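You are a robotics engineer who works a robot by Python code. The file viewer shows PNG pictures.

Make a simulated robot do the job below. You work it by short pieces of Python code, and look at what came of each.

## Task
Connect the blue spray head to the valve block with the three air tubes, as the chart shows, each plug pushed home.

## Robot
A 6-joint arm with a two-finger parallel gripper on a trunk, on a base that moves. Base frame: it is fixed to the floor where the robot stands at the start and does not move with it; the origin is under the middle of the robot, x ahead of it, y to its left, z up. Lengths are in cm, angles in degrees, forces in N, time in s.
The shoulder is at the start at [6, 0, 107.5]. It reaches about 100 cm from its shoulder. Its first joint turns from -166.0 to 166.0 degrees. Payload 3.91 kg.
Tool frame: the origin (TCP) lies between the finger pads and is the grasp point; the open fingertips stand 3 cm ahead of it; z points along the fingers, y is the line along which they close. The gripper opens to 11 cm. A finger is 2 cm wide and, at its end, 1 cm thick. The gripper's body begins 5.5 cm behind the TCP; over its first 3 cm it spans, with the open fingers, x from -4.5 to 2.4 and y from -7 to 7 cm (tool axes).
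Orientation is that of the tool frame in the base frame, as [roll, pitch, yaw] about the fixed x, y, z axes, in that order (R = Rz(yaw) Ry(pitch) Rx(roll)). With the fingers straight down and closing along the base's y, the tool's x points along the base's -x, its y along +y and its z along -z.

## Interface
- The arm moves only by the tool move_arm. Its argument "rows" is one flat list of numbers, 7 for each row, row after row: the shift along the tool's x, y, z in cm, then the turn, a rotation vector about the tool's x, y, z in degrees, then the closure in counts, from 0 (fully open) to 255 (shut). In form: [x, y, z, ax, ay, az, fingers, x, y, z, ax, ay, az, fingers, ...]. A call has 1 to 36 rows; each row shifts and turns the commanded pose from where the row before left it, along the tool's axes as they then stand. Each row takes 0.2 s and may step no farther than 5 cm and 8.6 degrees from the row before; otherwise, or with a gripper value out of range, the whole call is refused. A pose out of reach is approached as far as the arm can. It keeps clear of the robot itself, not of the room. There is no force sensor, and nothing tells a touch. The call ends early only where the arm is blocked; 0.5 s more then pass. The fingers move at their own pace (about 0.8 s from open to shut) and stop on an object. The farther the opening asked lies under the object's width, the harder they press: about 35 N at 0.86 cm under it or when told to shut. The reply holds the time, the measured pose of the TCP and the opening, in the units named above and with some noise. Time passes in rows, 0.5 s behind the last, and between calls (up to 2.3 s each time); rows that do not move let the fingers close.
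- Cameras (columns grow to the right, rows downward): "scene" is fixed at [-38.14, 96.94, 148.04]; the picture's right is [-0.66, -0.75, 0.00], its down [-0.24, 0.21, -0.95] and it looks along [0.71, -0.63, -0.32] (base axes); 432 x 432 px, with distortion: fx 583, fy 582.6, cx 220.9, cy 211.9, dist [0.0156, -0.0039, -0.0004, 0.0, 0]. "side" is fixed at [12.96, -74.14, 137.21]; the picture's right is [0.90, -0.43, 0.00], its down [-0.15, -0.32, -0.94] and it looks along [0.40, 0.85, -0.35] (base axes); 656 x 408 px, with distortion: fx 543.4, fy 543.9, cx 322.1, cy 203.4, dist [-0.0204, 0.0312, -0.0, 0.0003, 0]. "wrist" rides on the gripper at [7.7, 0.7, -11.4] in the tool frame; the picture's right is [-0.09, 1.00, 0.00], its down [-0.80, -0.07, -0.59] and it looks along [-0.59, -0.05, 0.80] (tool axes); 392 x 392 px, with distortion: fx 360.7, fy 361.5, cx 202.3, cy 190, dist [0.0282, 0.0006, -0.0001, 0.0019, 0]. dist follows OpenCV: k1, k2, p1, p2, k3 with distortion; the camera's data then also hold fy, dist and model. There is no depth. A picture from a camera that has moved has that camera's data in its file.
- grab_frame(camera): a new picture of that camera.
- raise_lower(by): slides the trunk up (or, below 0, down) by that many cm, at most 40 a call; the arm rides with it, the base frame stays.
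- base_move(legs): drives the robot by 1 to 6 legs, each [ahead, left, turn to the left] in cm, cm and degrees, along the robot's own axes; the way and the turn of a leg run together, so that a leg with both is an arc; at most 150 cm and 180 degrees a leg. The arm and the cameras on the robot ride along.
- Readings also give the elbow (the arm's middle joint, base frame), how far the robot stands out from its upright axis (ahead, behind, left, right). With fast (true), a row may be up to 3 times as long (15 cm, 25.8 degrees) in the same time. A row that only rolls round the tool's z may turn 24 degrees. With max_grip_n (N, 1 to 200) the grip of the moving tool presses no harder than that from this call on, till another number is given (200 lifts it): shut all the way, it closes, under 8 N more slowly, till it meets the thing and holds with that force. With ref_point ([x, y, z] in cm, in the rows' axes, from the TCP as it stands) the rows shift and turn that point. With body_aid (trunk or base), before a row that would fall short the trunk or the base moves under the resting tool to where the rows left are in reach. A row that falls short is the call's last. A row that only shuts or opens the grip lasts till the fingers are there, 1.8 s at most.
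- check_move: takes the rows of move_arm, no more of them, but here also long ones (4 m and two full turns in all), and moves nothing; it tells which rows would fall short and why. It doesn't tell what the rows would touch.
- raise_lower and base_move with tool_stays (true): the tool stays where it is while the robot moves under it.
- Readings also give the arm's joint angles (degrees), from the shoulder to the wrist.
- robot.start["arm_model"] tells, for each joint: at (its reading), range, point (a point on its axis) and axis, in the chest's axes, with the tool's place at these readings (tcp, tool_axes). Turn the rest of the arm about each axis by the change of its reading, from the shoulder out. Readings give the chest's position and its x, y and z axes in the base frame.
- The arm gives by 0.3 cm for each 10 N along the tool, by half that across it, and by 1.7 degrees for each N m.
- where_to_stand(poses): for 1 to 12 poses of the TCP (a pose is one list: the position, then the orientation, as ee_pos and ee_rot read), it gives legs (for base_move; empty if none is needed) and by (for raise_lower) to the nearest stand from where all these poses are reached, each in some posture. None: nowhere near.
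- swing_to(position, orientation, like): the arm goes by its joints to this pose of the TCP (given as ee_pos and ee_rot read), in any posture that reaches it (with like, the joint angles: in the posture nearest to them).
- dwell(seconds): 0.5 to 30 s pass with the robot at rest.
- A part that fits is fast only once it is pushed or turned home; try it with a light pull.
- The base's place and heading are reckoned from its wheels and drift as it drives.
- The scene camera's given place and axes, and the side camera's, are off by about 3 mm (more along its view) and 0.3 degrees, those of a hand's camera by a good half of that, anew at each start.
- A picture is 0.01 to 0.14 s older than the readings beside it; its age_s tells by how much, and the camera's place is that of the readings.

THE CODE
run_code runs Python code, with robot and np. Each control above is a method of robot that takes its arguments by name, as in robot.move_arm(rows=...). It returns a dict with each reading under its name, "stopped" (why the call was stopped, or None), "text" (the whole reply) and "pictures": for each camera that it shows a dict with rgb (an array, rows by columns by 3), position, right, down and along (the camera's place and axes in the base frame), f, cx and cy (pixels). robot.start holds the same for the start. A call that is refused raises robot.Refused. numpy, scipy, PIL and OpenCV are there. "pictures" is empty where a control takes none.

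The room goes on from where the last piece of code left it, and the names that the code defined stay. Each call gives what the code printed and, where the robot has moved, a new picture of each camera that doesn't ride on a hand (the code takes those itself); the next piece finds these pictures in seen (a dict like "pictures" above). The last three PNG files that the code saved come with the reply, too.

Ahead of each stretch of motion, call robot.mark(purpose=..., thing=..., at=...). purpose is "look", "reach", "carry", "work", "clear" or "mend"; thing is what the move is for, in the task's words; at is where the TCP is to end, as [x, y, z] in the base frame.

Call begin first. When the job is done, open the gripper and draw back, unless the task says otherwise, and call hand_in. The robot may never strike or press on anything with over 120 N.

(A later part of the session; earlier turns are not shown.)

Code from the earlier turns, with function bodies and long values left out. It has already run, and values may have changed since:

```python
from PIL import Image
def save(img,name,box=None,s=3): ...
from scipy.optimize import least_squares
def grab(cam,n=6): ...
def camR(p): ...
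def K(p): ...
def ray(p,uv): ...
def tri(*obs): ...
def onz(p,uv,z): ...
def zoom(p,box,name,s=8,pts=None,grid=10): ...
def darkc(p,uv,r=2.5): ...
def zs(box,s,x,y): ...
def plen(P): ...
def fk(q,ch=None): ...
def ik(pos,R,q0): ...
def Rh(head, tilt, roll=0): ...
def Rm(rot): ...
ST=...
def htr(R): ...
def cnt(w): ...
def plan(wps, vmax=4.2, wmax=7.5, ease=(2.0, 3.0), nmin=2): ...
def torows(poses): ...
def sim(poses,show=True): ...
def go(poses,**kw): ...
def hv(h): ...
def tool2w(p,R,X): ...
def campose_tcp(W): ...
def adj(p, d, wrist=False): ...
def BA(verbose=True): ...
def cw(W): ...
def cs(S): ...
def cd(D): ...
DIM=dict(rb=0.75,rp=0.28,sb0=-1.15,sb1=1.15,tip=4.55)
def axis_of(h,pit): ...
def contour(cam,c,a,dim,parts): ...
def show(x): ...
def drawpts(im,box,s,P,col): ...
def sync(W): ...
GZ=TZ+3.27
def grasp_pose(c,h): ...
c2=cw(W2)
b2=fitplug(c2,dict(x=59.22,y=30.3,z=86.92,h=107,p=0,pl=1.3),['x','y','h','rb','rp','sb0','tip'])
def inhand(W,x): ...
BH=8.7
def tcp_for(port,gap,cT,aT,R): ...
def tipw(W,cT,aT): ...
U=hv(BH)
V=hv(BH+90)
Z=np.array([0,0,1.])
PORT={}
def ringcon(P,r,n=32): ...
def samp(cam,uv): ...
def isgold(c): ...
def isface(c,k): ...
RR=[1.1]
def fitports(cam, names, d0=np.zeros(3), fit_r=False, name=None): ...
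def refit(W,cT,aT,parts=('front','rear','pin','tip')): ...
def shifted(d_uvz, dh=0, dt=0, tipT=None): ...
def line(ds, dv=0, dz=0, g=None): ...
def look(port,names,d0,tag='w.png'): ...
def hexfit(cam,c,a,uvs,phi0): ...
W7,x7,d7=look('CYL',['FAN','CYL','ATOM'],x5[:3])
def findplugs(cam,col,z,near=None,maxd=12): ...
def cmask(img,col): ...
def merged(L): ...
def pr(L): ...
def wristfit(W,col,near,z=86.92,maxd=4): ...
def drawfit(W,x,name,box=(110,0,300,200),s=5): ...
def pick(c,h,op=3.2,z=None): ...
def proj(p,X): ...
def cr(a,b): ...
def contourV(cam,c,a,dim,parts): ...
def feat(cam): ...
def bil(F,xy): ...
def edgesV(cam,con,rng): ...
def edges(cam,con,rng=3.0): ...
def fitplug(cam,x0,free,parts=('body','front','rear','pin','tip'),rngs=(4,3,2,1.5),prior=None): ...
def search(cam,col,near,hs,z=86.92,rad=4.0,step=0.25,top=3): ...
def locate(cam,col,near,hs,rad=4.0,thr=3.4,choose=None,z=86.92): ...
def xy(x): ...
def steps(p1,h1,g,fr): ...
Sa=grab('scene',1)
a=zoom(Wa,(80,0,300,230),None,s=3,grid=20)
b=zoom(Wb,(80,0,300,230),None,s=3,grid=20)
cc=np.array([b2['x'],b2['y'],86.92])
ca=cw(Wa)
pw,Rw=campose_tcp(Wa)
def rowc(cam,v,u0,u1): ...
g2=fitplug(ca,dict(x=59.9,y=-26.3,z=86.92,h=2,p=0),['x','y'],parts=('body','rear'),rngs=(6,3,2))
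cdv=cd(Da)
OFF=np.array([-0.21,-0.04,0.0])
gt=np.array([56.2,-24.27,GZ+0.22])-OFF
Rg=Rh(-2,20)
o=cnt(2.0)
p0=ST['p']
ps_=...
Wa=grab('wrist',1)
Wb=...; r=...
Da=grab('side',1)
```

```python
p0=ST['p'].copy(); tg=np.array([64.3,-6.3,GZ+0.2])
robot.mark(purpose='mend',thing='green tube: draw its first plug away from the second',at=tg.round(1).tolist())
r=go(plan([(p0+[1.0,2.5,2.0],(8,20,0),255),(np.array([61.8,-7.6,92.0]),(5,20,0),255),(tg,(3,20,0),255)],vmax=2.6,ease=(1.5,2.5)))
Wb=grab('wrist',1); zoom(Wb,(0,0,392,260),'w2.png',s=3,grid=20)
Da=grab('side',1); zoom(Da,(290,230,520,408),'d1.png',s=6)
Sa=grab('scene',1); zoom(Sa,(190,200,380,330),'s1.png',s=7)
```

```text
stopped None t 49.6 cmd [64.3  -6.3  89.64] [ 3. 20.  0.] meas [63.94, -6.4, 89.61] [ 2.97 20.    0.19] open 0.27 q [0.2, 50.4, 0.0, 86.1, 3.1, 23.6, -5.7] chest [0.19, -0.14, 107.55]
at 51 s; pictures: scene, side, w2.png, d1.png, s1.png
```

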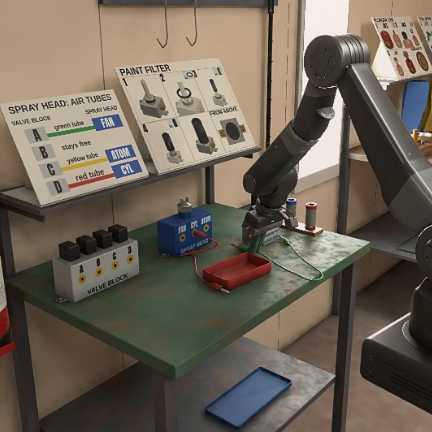

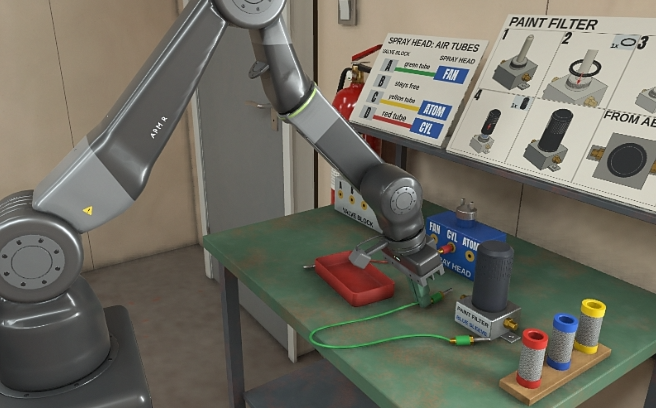

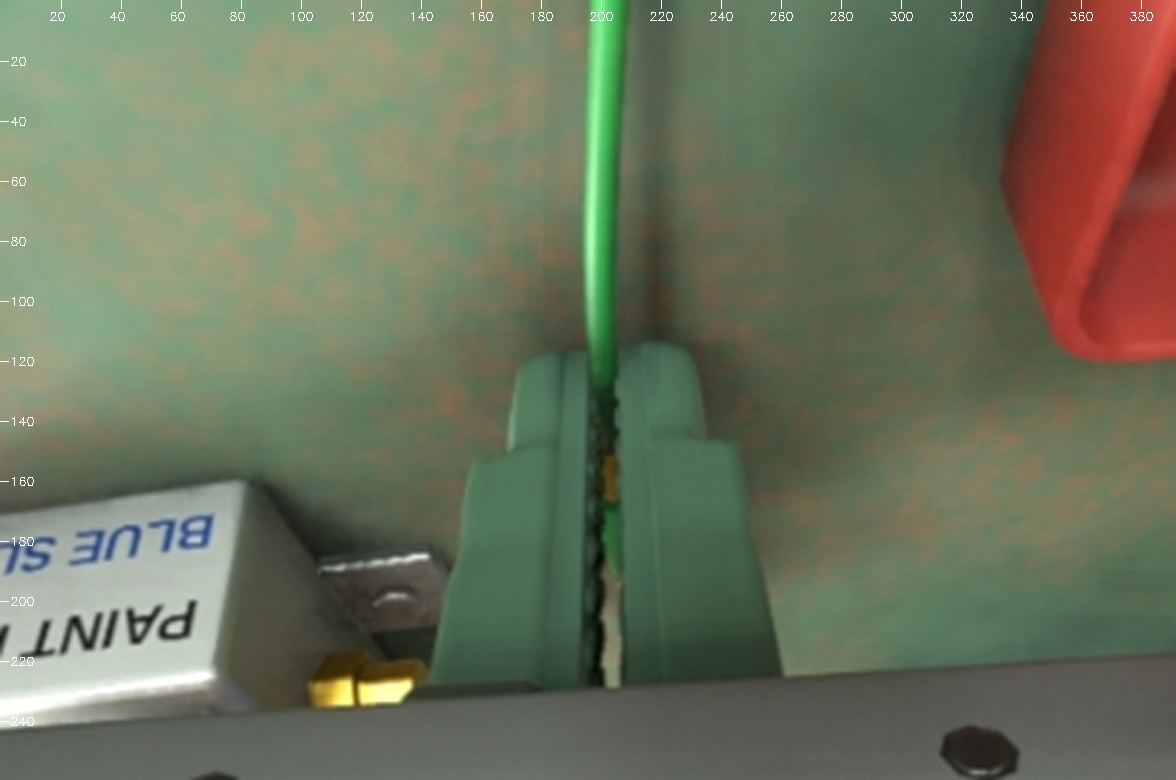

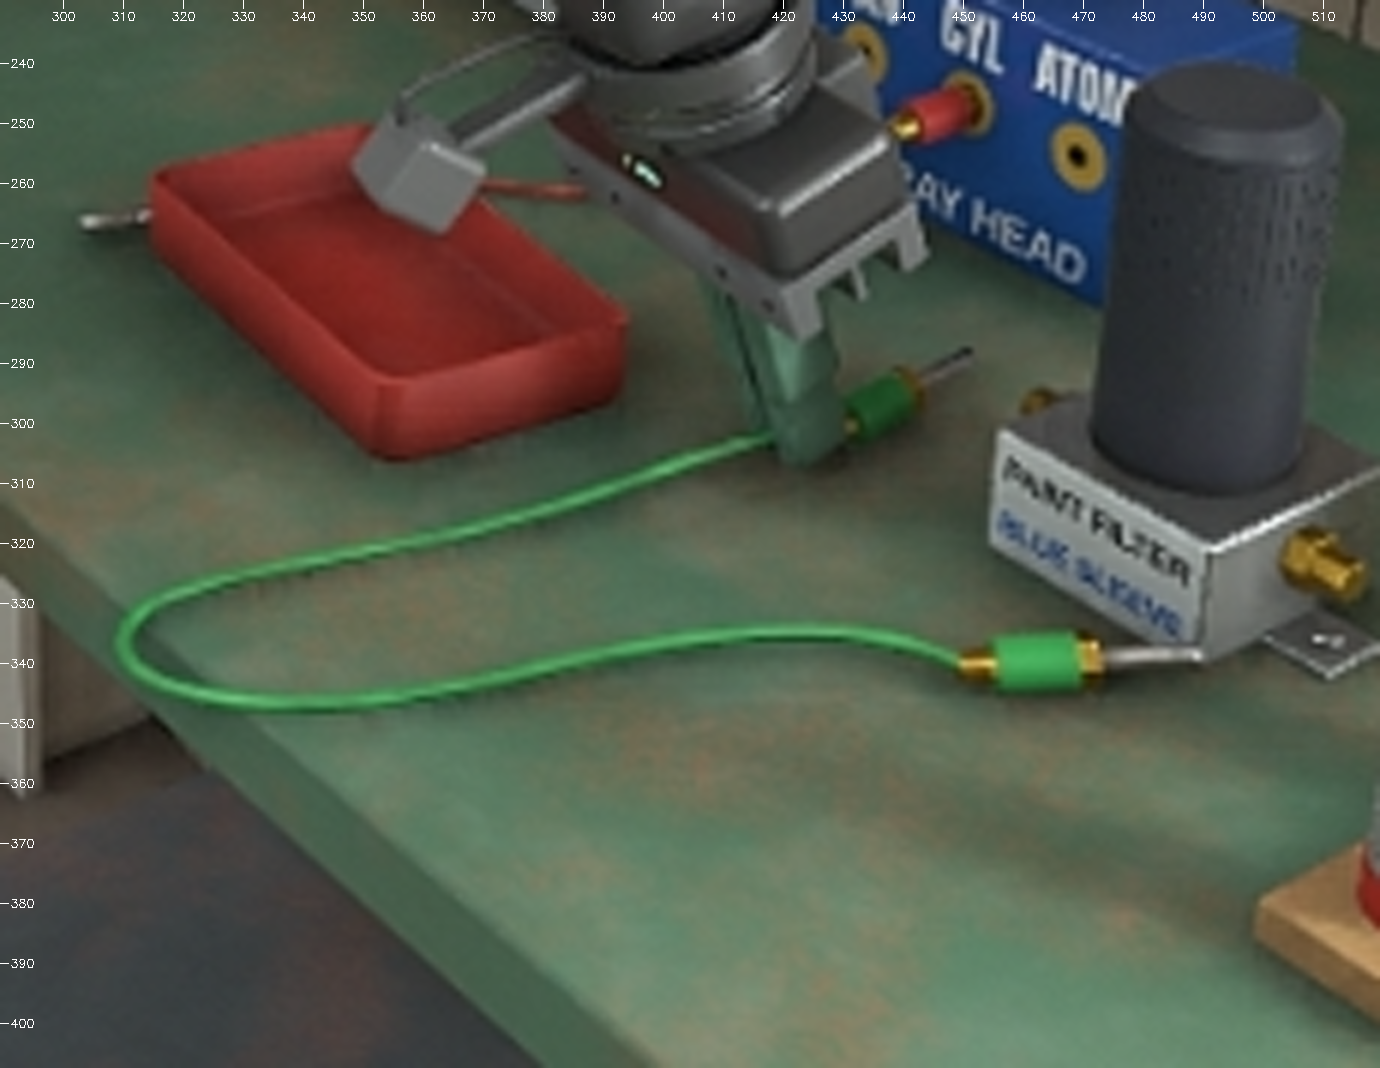

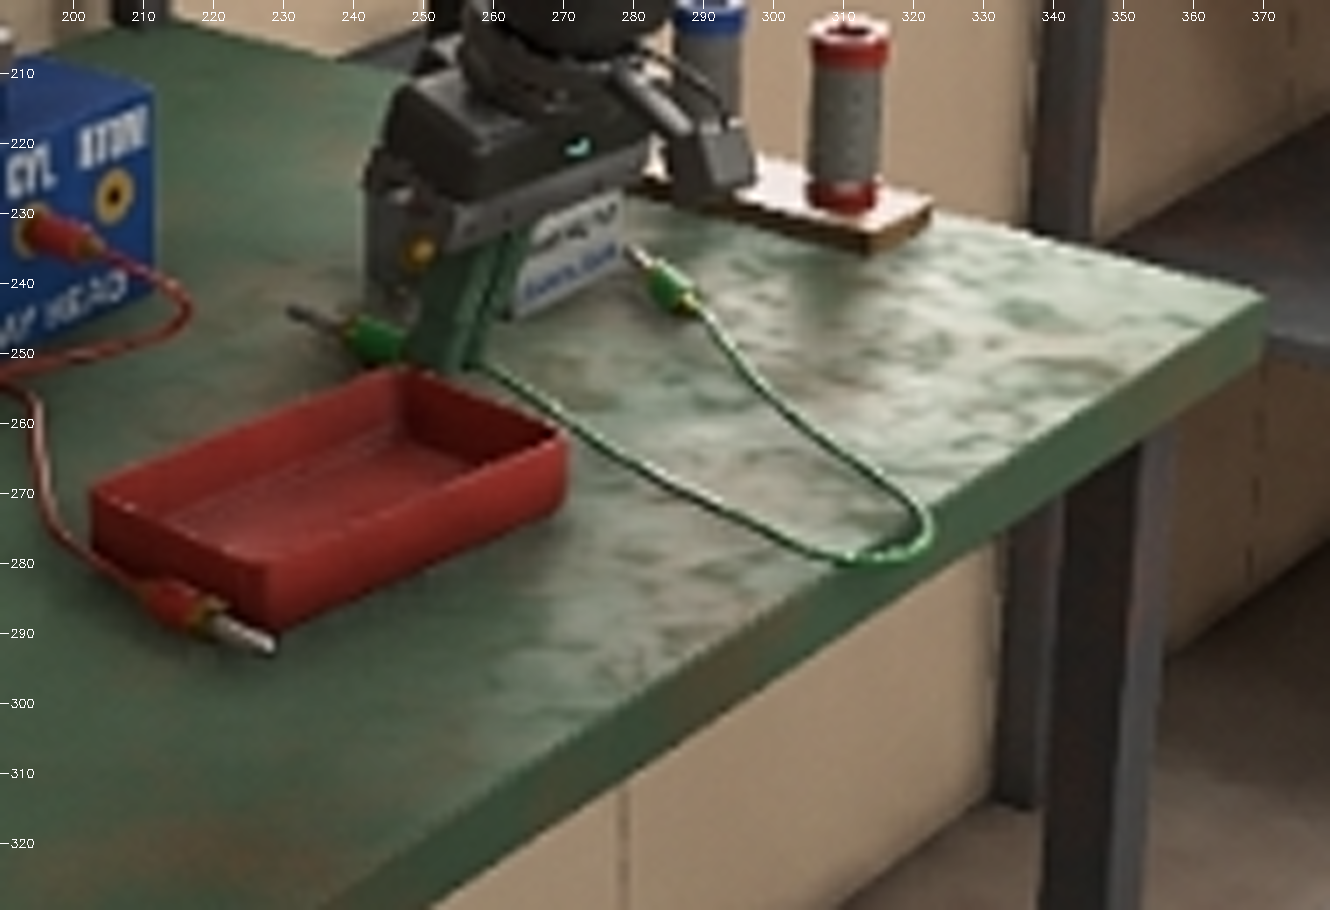

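```python
cdv=cd(Da); csv=cs(Sa)
bc,e=tri((csv,zs((190,200),7,377,340)),(cdv,zs((290,230),6,880,405))); tp,e2=tri((csv,zs((190,200),7,290,313)),(cdv,zs((290,230),6,972,351)))
print(bc.round(2),e,tp.round(2),e2); d=tp-bc; print(np.degrees(np.arctan2(d[1],d[0])),np.degrees(np.arcsin(d[2]/np.linalg.norm(d))),np.linalg.norm(d))
x0=fitplug(cdv,dict(x=bc[0],y=bc[1],z=bc[2],h=np.degrees(np.arctan2(d[1],d[0])),p=0),['x','y','h'],parts=('body','front','pin','tip'),rngs=(2,1.5,1.5)); show(x0)
print('cone rear',onz(cw(Wb),(202.5,151.5),bc[2]).round(2),campose_tcp(Wb)[0].round(2))
```

```text
[68.49 -5.81 86.84] [array([-0.03, -0.05]), array([-0.04,  0.07])] [72.57 -4.87 87.11] [array([-0.21, -0.41]), array([-0.31,  0.62])]
12.949079185180928 3.666705547512767 4.195267990524551
{'rb': 0.755, 'rp': 0.3, 'sb0': -1.07, 'sb1': 1.07, 'tip': 4.75, 'x': 68.036, 'y': -5.987, 'z': 86.844, 'h': 17.467, 'p': 0.0, 'rms': 0.434, 'med': 0.139}
cone rear [66.14 -6.1  86.84] [64.04 -6.11 89.69]
at 51 s; pictures: none, as the robot has not moved
```

```python
OFF=np.array([-0.27,0.03,0.0])
g=grasp_pose((68.15,-5.92),13)-OFF; g[2]=GZ-0.03
robot.mark(purpose='mend',thing='green tube: regrip the first plug by its body',at=g.round(1).tolist())
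ps_=[(ST['p'].copy(),ST['R'],cnt(3.2))]+steps(g,(13,20,0),cnt(3.2),[0.3,0.75,1.0]); ps_.append((g,Rh(13,20),255))
r=go(ps_)
Wg=grab('wrist',3); cg=cw(Wg); pw,Rw=campose_tcp(Wg); print(pw.round(2),htr(Rw).round(2))
c=pw+0.9*hv(13)
y=locate(cg,'green',c,[8,13,18],rad=1.5,thr=2.5)
y=fitplug(cg,dict(x=y['x'],y=y['y'],z=86.92,h=y['h'],p=0,pl=1.3),['x','y','h','tip'],parts=('front','rear','pin','tip'),rngs=(3,2,1.5)); show(y)
drawfit(Wg,y,'w2.png',(130,80,280,230),7)
print(inhand(Wg,y))
```

```text
stopped None t 53.8 cmd [67.52 -6.16 89.41] [13. 20.  0.] meas [67.23, -6.25, 89.32] [12.9 19.8 -0. ] open 1.36 q [1.4, 53.4, 0.0, 78.0, 9.8, 29.7, -22.0] chest [0.21, -0.15, 107.55]
[67.24 -6.24 89.4 ] [12.82 19.73  0.12]
[([68.87, -5.79, 86.92], 8.0, 5.35), ([68.12, -7.04, 86.92], 13.0, 1.53), ([67.62, -5.04, 86.92], 8.0, 1.17)]
{'rb': 0.755, 'rp': 0.3, 'sb0': -1.07, 'sb1': 1.07, 'tip': 4.75, 'x': 68.992, 'y': -5.886, 'z': 86.92, 'h': 10.95, 'p': 0.0, 'rms': 0.699, 'med': 0.585}
{'rb': 0.755, 'rp': 0.3, 'sb0': -1.07, 'sb1': 1.07, 'tip': 4.714, 'x': 68.979, 'y': -5.854, 'z': 86.92, 'h': 10.434, 'p': 0.0, 'pl': 1.3, 'rms': 0.456, 'med': 0.371}
(array([-0.840725  , -0.00978394,  2.93281225]), array([-0.9405188 , -0.04160783,  0.33718418]))
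at 54 s; pictures: scene, side, w2.png
```

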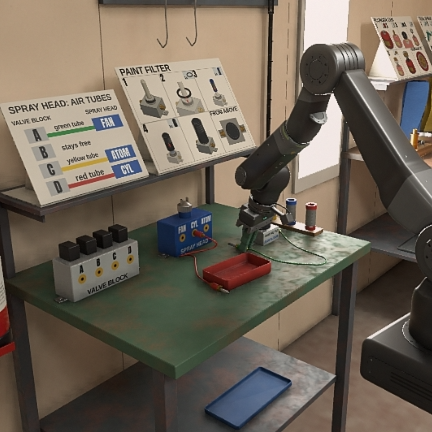

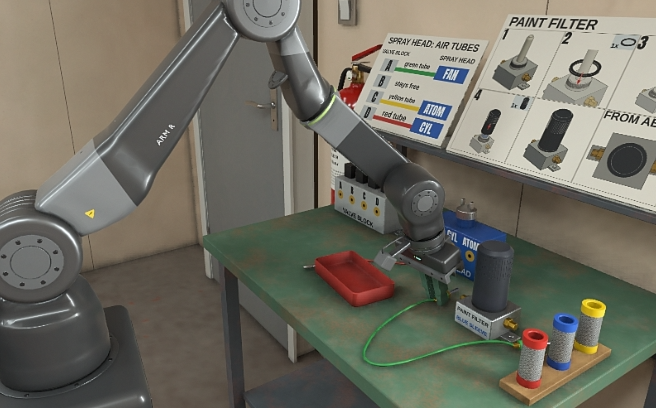

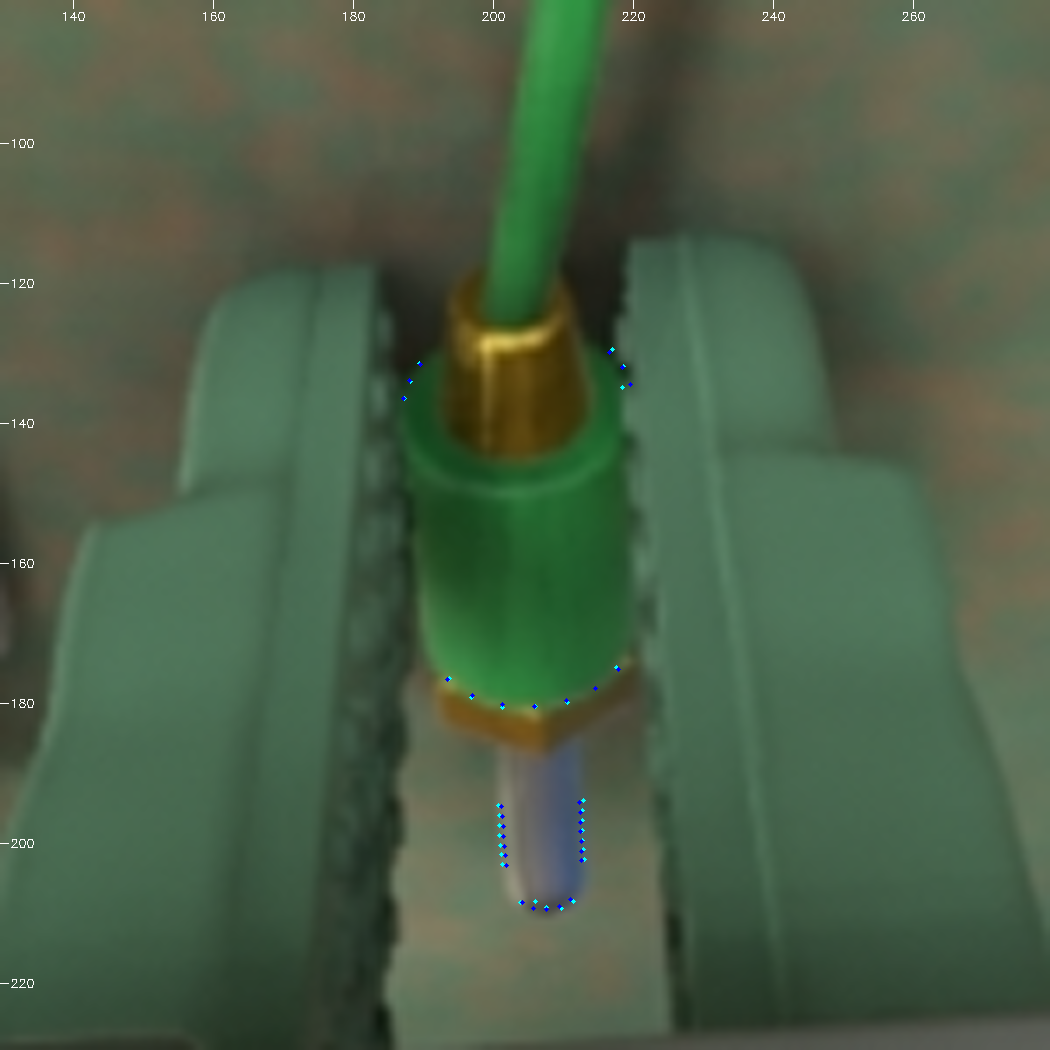

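```python
cT,aT=inhand(Wg,y); 
def align(aT,tilt0=20):
    # hand heading and tilt that put the plug's axis on the port axis
    s=least_squares(lambda v:Rh(v[0],v[1])@aT-U,[BH,tilt0]); return (s.x[0],s.x[1],0)
hA=align(aT); print(hA)
PSH=np.array([-0.1,0.0,0.0])
pi=tcp_for(PORT['A']+PSH,1.5,cT,aT,Rh(*hA)); print(pi)
robot.mark(purpose='carry',thing='green tube, first plug to A',at=pi.round(1).tolist())
p0=ST['p'].copy()
ps_=plan([(p0+[-0.8,0.6,3.5],(13,20,0),255),((63.5,5,98),(12,20,0),255),((63,24,97.5),(12,20,0),255),(pi+[-1.2,-2.5,0.8],hA,255),(pi,hA,255)],vmax=3.2,ease=(2,4))
print(len(ps_)); sim(ps_,False)
r=go(ps_)
W3=grab('wrist',3); Da=grab('side',1); Sa=grab('scene',1)
c3=cw(W3); x=fitports(c3,['A','B'],d0=np.array([-0.2,0,0]),name='w1.png')
y3=refit(W3,cT,aT); cT3,aT3=inhand(W3,y3); print(cT,aT,cT3,aT3)
for cc,aa in ((cT,aT),(cT3,aT3)):
    t,a_,c_=tipw(W3,cc,aa); d=PORT['A']+x[:3]-t; print('port - tip',np.round([d@U,d@V,d[2]],3))
zoom(Da,(270,160,560,370),'d1.png',s=5)
zoom(Sa,(50,200,320,340),'s1.png',s=5)
```

```text
(np.float64(11.084641259766277), np.float64(19.723198631657713), 0)
[64.64838858 39.38886993 93.44703096]
20
stopped None t 59.1 cmd [64.65 39.39 93.45] [11.08 19.72  0.  ] meas [64.38, 39.5, 93.22] [11.13 20.   -0.19] open 1.35 q [-42.1, 59.1, 0.0, 61.6, -15.0, 43.1, 40.4] chest [0.15, 0.2, 107.52]
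ports shift u,v,z [-0.052 -0.12   0.021] roll 0.33 r 1.117 n 25 rms 0.29
{'rb': 0.755, 'rp': 0.3, 'sb0': -1.07, 'sb1': 1.07, 'tip': 4.75, 'x': 66.265, 'y': 39.691, 'z': 90.824, 'h': 11.381, 'p': 1.01, 'pl': 1.3, 'rms': 0.572, 'med': 0.337}
[-0.840725   -0.00978394  2.93281225] [-0.9405188  -0.04160783  0.33718418] [-8.13374902e-01  1.46030743e-03  2.92292019e+00] [-0.94650069  0.00394321  0.32267769]
port - tip [ 1.654 -0.121  0.157]
port - tip [ 1.689 -0.347  0.083]
at 59 s; pictures: scene, side, w1.png, d1.png, s1.png
```

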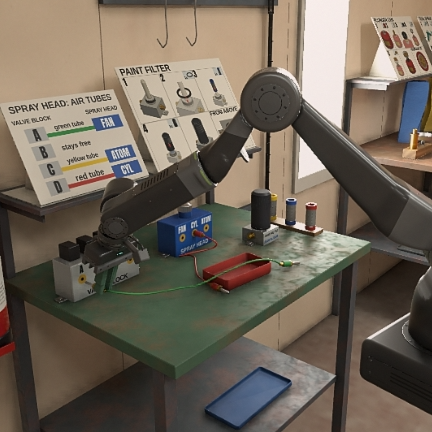

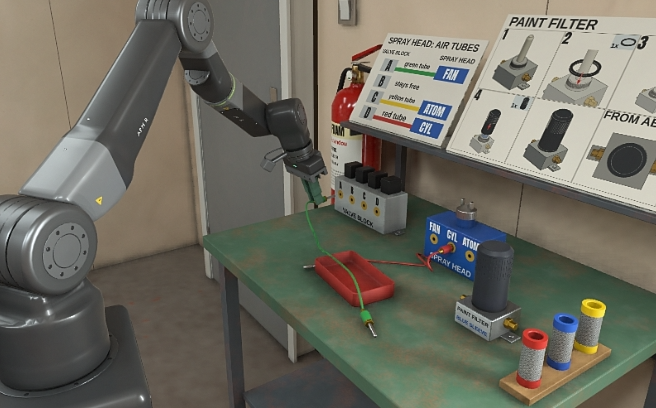

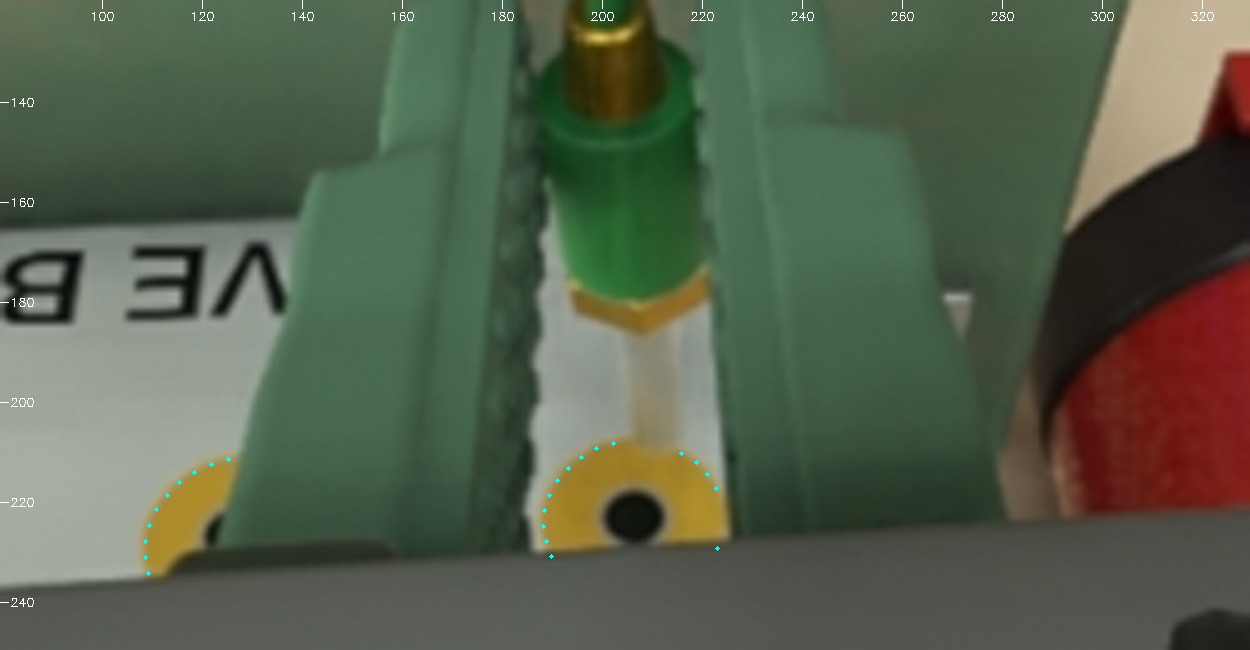

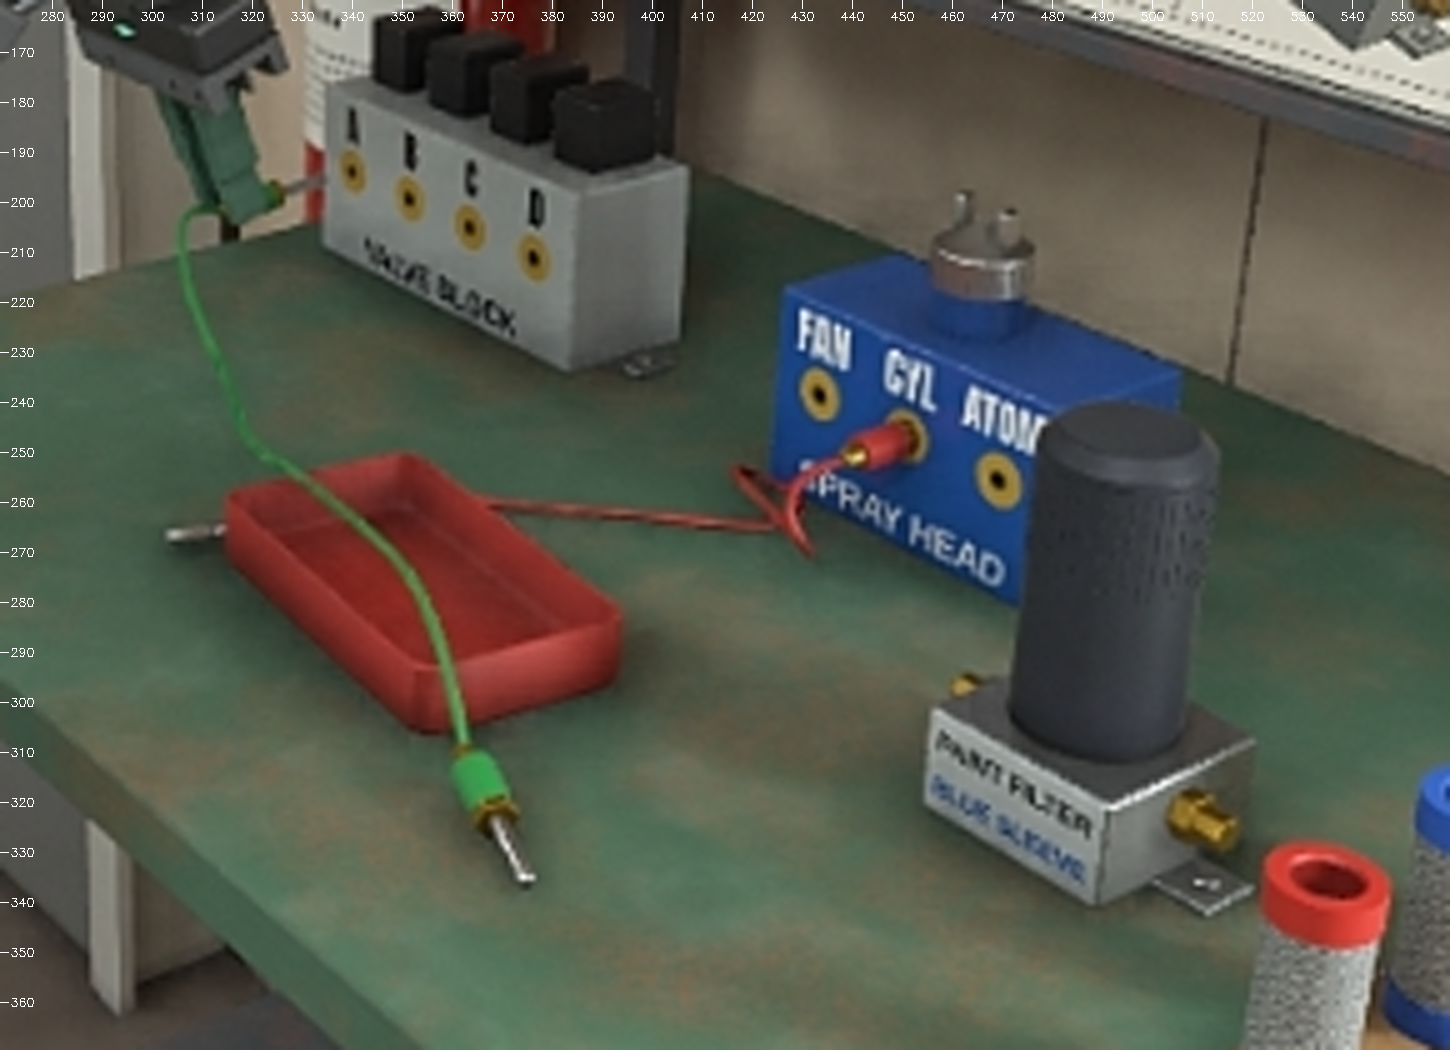

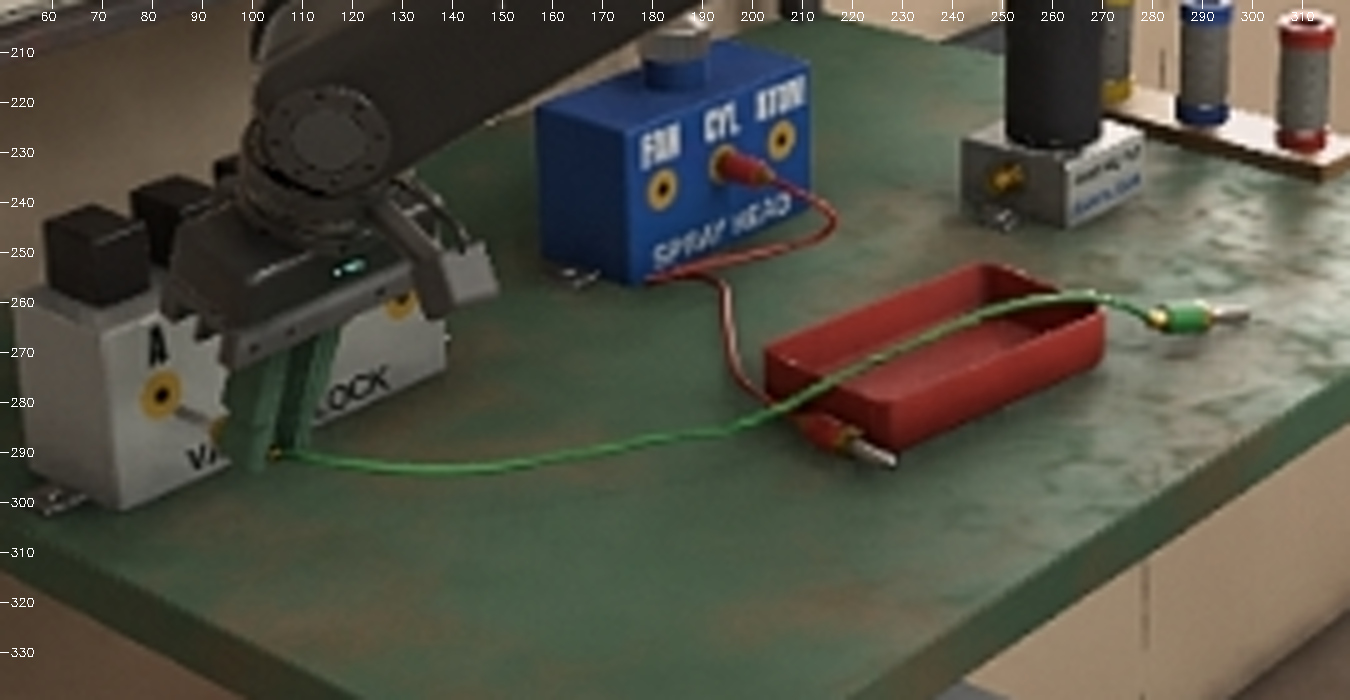

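```python
def fitports(cam,names,d0=np.zeros(3),name=None,holes=()):
    x=np.r_[d0,0.]; P0=np.mean([PORT[k] for k in names],0); n=48
    t=np.linspace(0,2*np.pi,n,endpoint=False)[:,None]; e=np.cos(t)*V+np.sin(t)*Z; tg=-np.sin(t)*V+np.cos(t)*Z
    def cen(x,k): return PORT[k]+x[:3]+Z*np.radians(x[3])*((PORT[k]-P0)@V)
    def con(x):
        P=np.vstack([cen(x,k)+RR[0]*e for k in names]); return P,P+.05*np.tile(e,(len(names),1)),P+.05*np.tile(tg,(len(names),1))
    ks=[k for k in names for i in range(n)]
    for rng in (6,3,2,1.5):
        E,N,Wt=edgesV(cam,con(x),rng); ci=samp(cam,E-2.2*N); co=samp(cam,E+2.5*N)
        ok=isgold(ci)&np.array([isface(co[i:i+1],ks[i])[0] for i in range(len(ks))])&(E[:,1]<236-(E[:,0]-80)*0.06-3.5)&(E[:,0]>3)&(E[:,0]<388)
        H=[(k,darkc(cam,proj(cam,cen(x,k))[0],r=8.0)) for k in holes] if rng<3 else []
        def f(v): return np.r_[((proj(cam,con(v)[0])-E)*N).sum(1)[ok],np.ravel([2*(proj(cam,cen(v,k))[0]-uv) for k,uv in H]),v[:3]/0.5*0.2,v[3]/0.25*0.2]
        s=least_squares(f,x,loss='soft_l1',f_scale=0.3); x=s.x
    print('ports shift u,v,z',np.round([x[:3]@U,x[:3]@V,x[2]],3),'roll',round(x[3],2),'n',ok.sum(),'rms',np.sqrt(np.mean(s.fun[:-4]**2)).round(2))
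    if name:
        box=(80,110,330,250); im=zoom(cam,box,None,s=5,grid=20); drawpts(im,box,5,E[ok],(0,255,255)); Image.fromarray(im).save(name)
    return np.r_[x,RR[0]]
x=fitports(c3,['A','B'],d0=np.array([-0.1,-0.1,0]),holes=['A'])
pw,Rw=campose_tcp(W3); c=pw+Rw@cT3
y3=fitplug(c3,dict(x=c[0],y=c[1],z=c[2],h=11.3,p=0.3,pl=1.3),['x','y','h','p'],parts=('front','rear','pin'),rngs=(2,1.5,1.5),prior={'p':(0.3,0.3)}); show(y3)
cT3,aT3=inhand(W3,y3); t,a_,c_=tipw(W3,cT3,aT3); d=PORT['A']+x[:3]-t; print('port - tip',np.round([d@U,d@V,d[2]],3))
box=(170,110,250,235); im=zoom(c3,box,None,s=9,pts=proj(c3,[t,PORT['A']+x[:3]])); drawpts(im,box,9,y3['P'],(0,0,255)); drawpts(im,box,9,proj(c3,contourV(c3,c_,a_,DIM,('tip',))[0]),(255,0,0))
im0=zoom(Wg,box,None,s=9); Image.fromarray(np.hstack([im,im0])).save('w1.png')
t2=t-x[:3]
a=zoom(Sa,(72,268,107,293),None,s=20,pts=proj(cs(Sa),[t2,t2-a_*1,t2-a_*2,t2-a_*3.1]),grid=5); b=zoom(Da,(315,183,350,208),None,s=20,pts=proj(cd(Da),[t2,t2-a_*1,t2-a_*2,t2-a_*3.1]),grid=5)
Image.fromarray(np.hstack([a,b])).save('b.png')
```

```text
ports shift u,v,z [-0.071 -0.117  0.033] roll 0.33 n 29 rms 0.17
{'rb': 0.755, 'rp': 0.3, 'sb0': -1.07, 'sb1': 1.07, 'tip': 4.75, 'x': 66.267, 'y': 39.694, 'z': 90.824, 'h': 11.231, 'p': -1.419, 'pl': 1.3, 'rms': 0.619, 'med': 0.241}
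port - tip [ 1.668 -0.334  0.297]
at 59 s; pictures: w1.png, b.png
```

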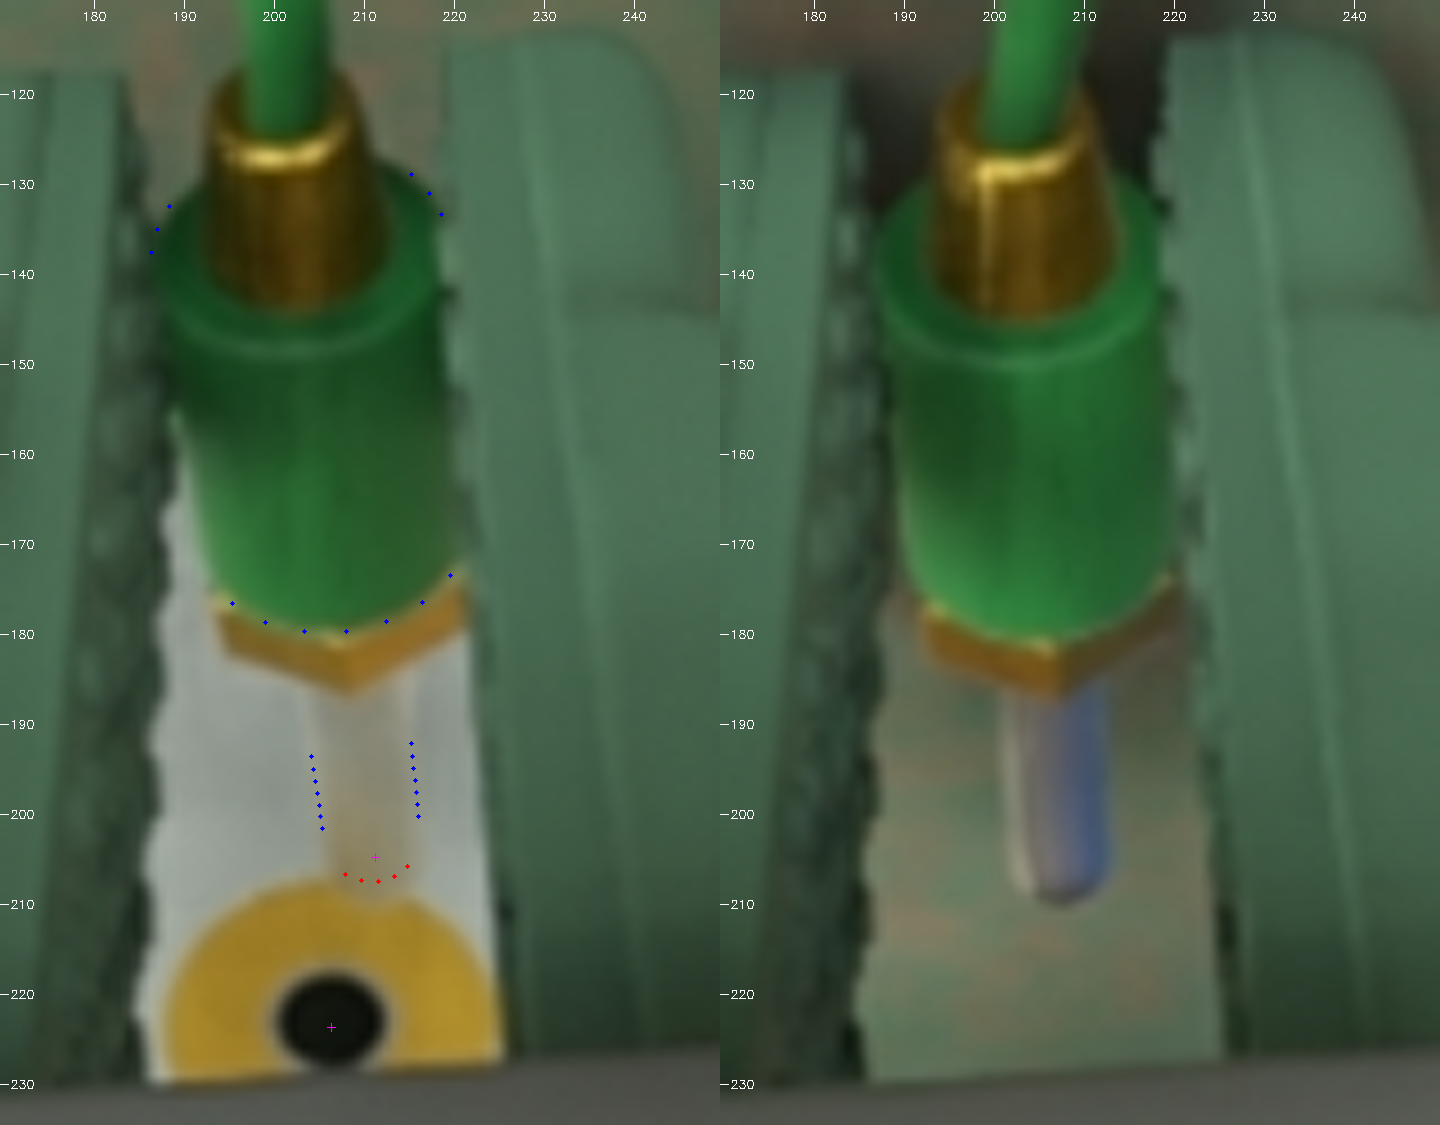

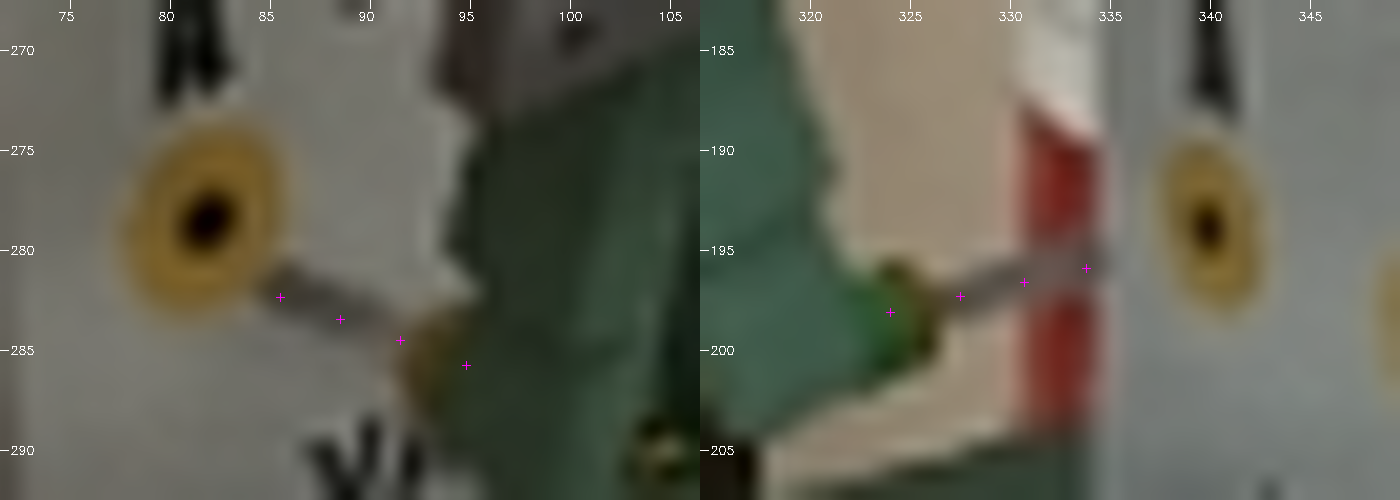

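```python
pw,Rw=campose_tcp(W3); c=pw+Rw@cT3
y3=fitplug(c3,dict(x=c[0],y=c[1],z=c[2],h=11.3,p=0.6,pl=1.3),['x','y','h','p'],parts=('front','rear','pin','tip'),rngs=(2,1.5,1.5)); show(y3)
cT,aT=inhand(W3,y3)
def measure(port,names,holes=(),d0=np.array([-0.15,0,0]),tag='w.png',n=3):
    W=grab('wrist',n); c=cw(W); p,R=campose_tcp(W)
    x=fitports(c,names,d0=d0,holes=holes)
    t,a_,c_=tipw(W,cT,aT); d=PORT[port]+x[:3]-t; d=np.array([d@U,d@V,d[2]])
    print('port - tip',d.round(3),'plug head,pitch',np.round([np.degrees(np.arctan2(a_[1],a_[0])),np.degrees(np.arcsin(a_[2]))],2))
    zoom(c,(100,90,310,240),tag,s=6,pts=proj(c,[PORT[port]+x[:3],t]),grid=10)
    return W,x,d
def push_home(d,over=0.5,pull=0.2):
    # d: port minus tip (u,v,z) now
    L=d[0]+2.98
    fr=list(np.linspace(0,L,max(4,int(np.ceil(L/0.85)))+1)[1:])
    ps_=line(fr+[L+over,L+over],d[1],d[2])+line([L+0.1,L-pull],d[1],d[2])
    return go(ps_)
pa,ha=shifted((0.6,-0.345,0.11),-2.5,-0.6); pb,hb=shifted((1.4,-0.345,0.11),-2.5,-0.6)
robot.mark(purpose='carry',thing='green tube, first plug to A',at=pb.round(1).tolist())
r=go([(pa,Rh(*ha),255),(pb,Rh(*hb),255)])
W4,x4,d4=measure('A',['A','B'],d0=x[:3],tag='w1.png')
if abs(d4[1])<0.15 and abs(d4[2])<0.18 and 0.05<d4[0]<0.6:
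    robot.mark(purpose='work',thing='push green plug home in A, light pull',at=(ST['p']+3.2*U).round(1).tolist())
    r=push_home(d4*[1,0.8,0.6])
    W5,x5,d5=measure('A',['A','B'],d0=x4[:3],tag='w2.png')
```

```text
{'rb': 0.755, 'rp': 0.3, 'sb0': -1.07, 'sb1': 1.07, 'tip': 4.75, 'x': 66.261, 'y': 39.688, 'z': 90.824, 'h': 11.532, 'p': 1.183, 'pl': 1.3, 'rms': 0.565, 'med': 0.342}
stopped None t 60.7 cmd [66.06 39.54 93.62] [ 8.58 19.12  0.  ] meas [65.77, 39.6, 93.62] [ 8.63 18.9   0.09] open 1.35 q [-41.4, 60.6, 0.0, 57.2, -13.8, 46.8, 40.9] chest [0.15, 0.19, 107.52]
ports shift u,v,z [-0.204 -0.096  0.039] roll -0.23 n 46 rms 0.24
port - tip [ 0.186  0.083 -0.163] plug head,pitch [8.95 0.26]
stopped None t 62.7 cmd [68.98 40.06 93.53] [ 8.58 19.12  0.  ] meas [68.85, 40.21, 93.53] [ 8.63 18.8   0.09] open 1.35 q [-40.1, 64.0, 0.0, 49.4, -12.4, 50.8, 38.0] chest [0.16, 0.21, 107.52]
ports shift u,v,z [ 0.032 -0.143 -0.213] roll -0.34 n 55 rms 0.29
port - tip [-2.659 -0.129 -0.318] plug head,pitch [9.   0.11]
at 63 s; pictures: scene, side, w1.png, w2.png
```

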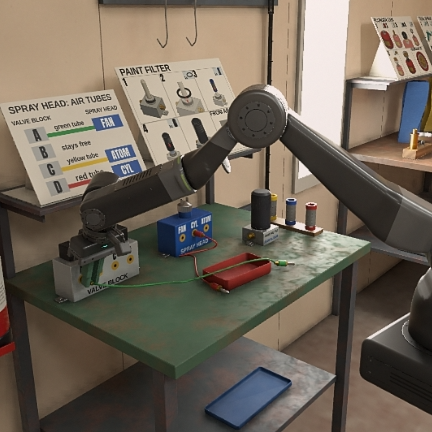

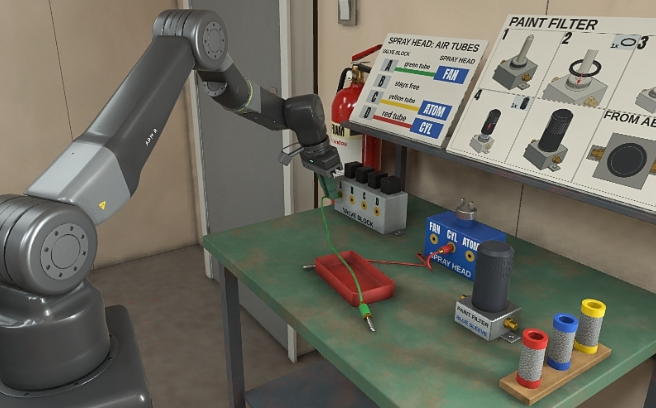

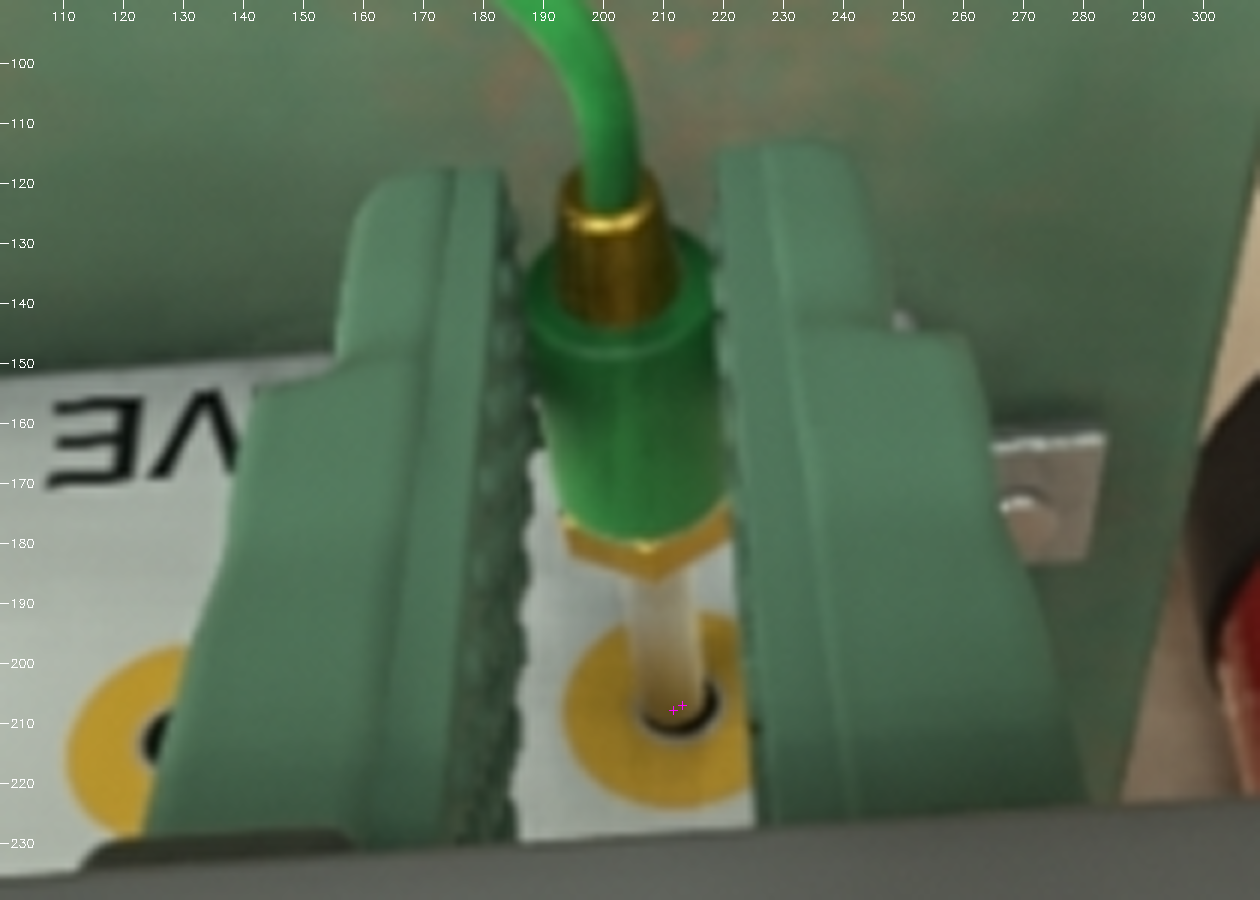

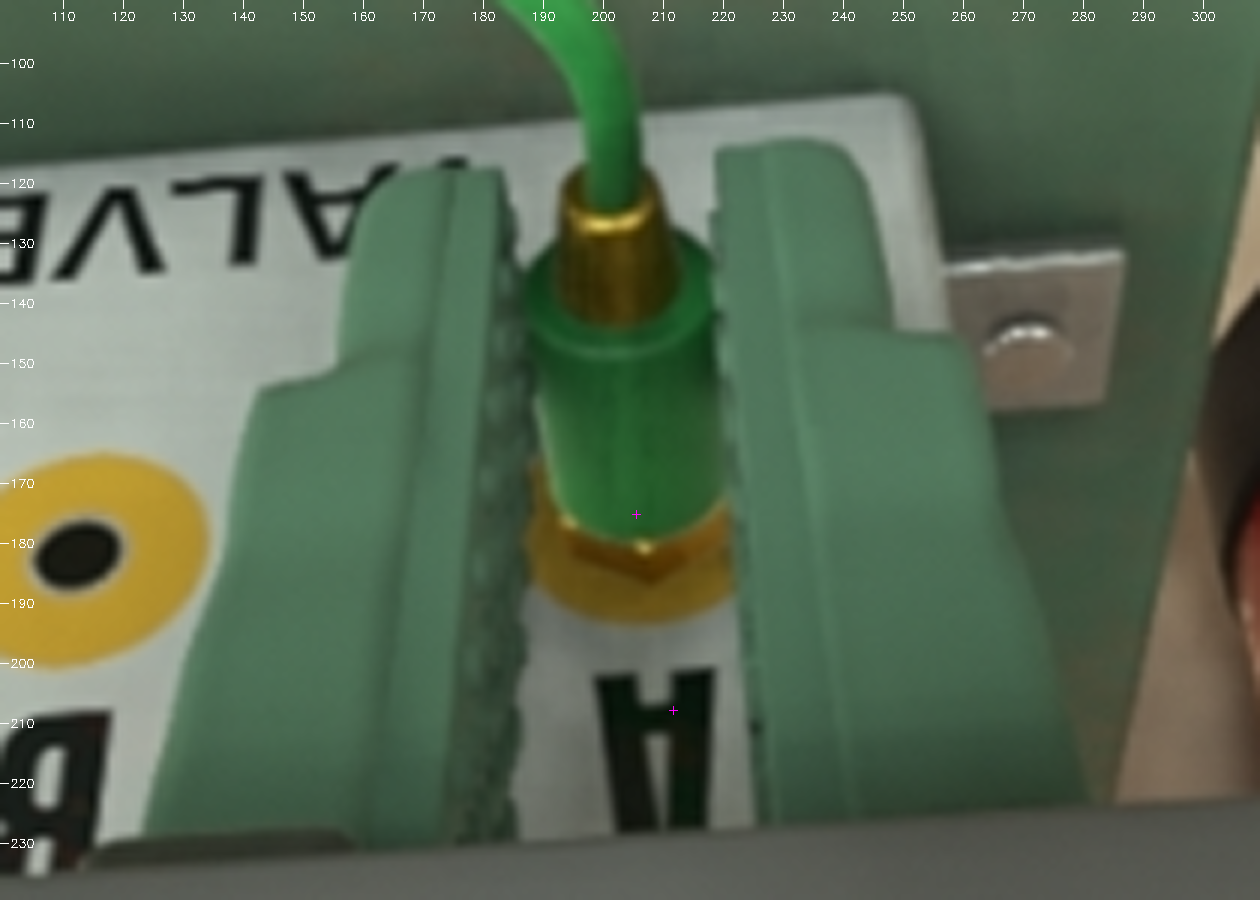

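```python
def seat(W,port,x,cT,aT):
    # s (from body centre) where the plug's axis meets the ray through the ring centre
    cam=cw(W); t,a,c=tipw(W,cT,aT); o=cam['position']; d=PORT[port]+x[:3]-o; d/=np.linalg.norm(d)
    sol=np.linalg.lstsq(np.c_[a,-d],o-c,rcond=None)[0]; return DIM['tip']-sol[0]
def selfseat(W,port,x,cT,aT):
    y=refit(W,cT,aT,parts=('front',)) if False else None
cTr,aTr=np.array([-0.003,0.008,2.604]),np.array([-0.9391,-0.003,0.3435])
print('red',seat(W5 if False else W7,'CYL',x7,cTr,aTr))
print('green',seat(W5,'A',x5,cT,aT))
c5=cw(W5); hB=darkc(c5,(112.5,182),r=9.5); print(hB,proj(c5,PORT['B']+x5[:3]))
x=fitports(c5,['A','B'],d0=x5[:3],name='w1.png')
im=np.clip(255*(c5['rgb']/255.)**0.7,0,255).astype(np.uint8); im7=np.clip(255*(W7['rgb']/255.)**0.6,0,255).astype(np.uint8)
Image.fromarray(np.hstack([zoom(im,(180,160,230,200),None,s=14,grid=5),zoom(im7,(180,150,230,190),None,s=14,grid=5)])).save('w2.png')
```

```text
red 3.021731372090554
green 3.080358753777655
[112.55998963 182.08560479] [[112.80228755 182.12940298]]
ports shift u,v,z [ 0.032 -0.143 -0.213] roll -0.34 n 55 rms 0.29
at 63 s; pictures: w1.png, w2.png
```

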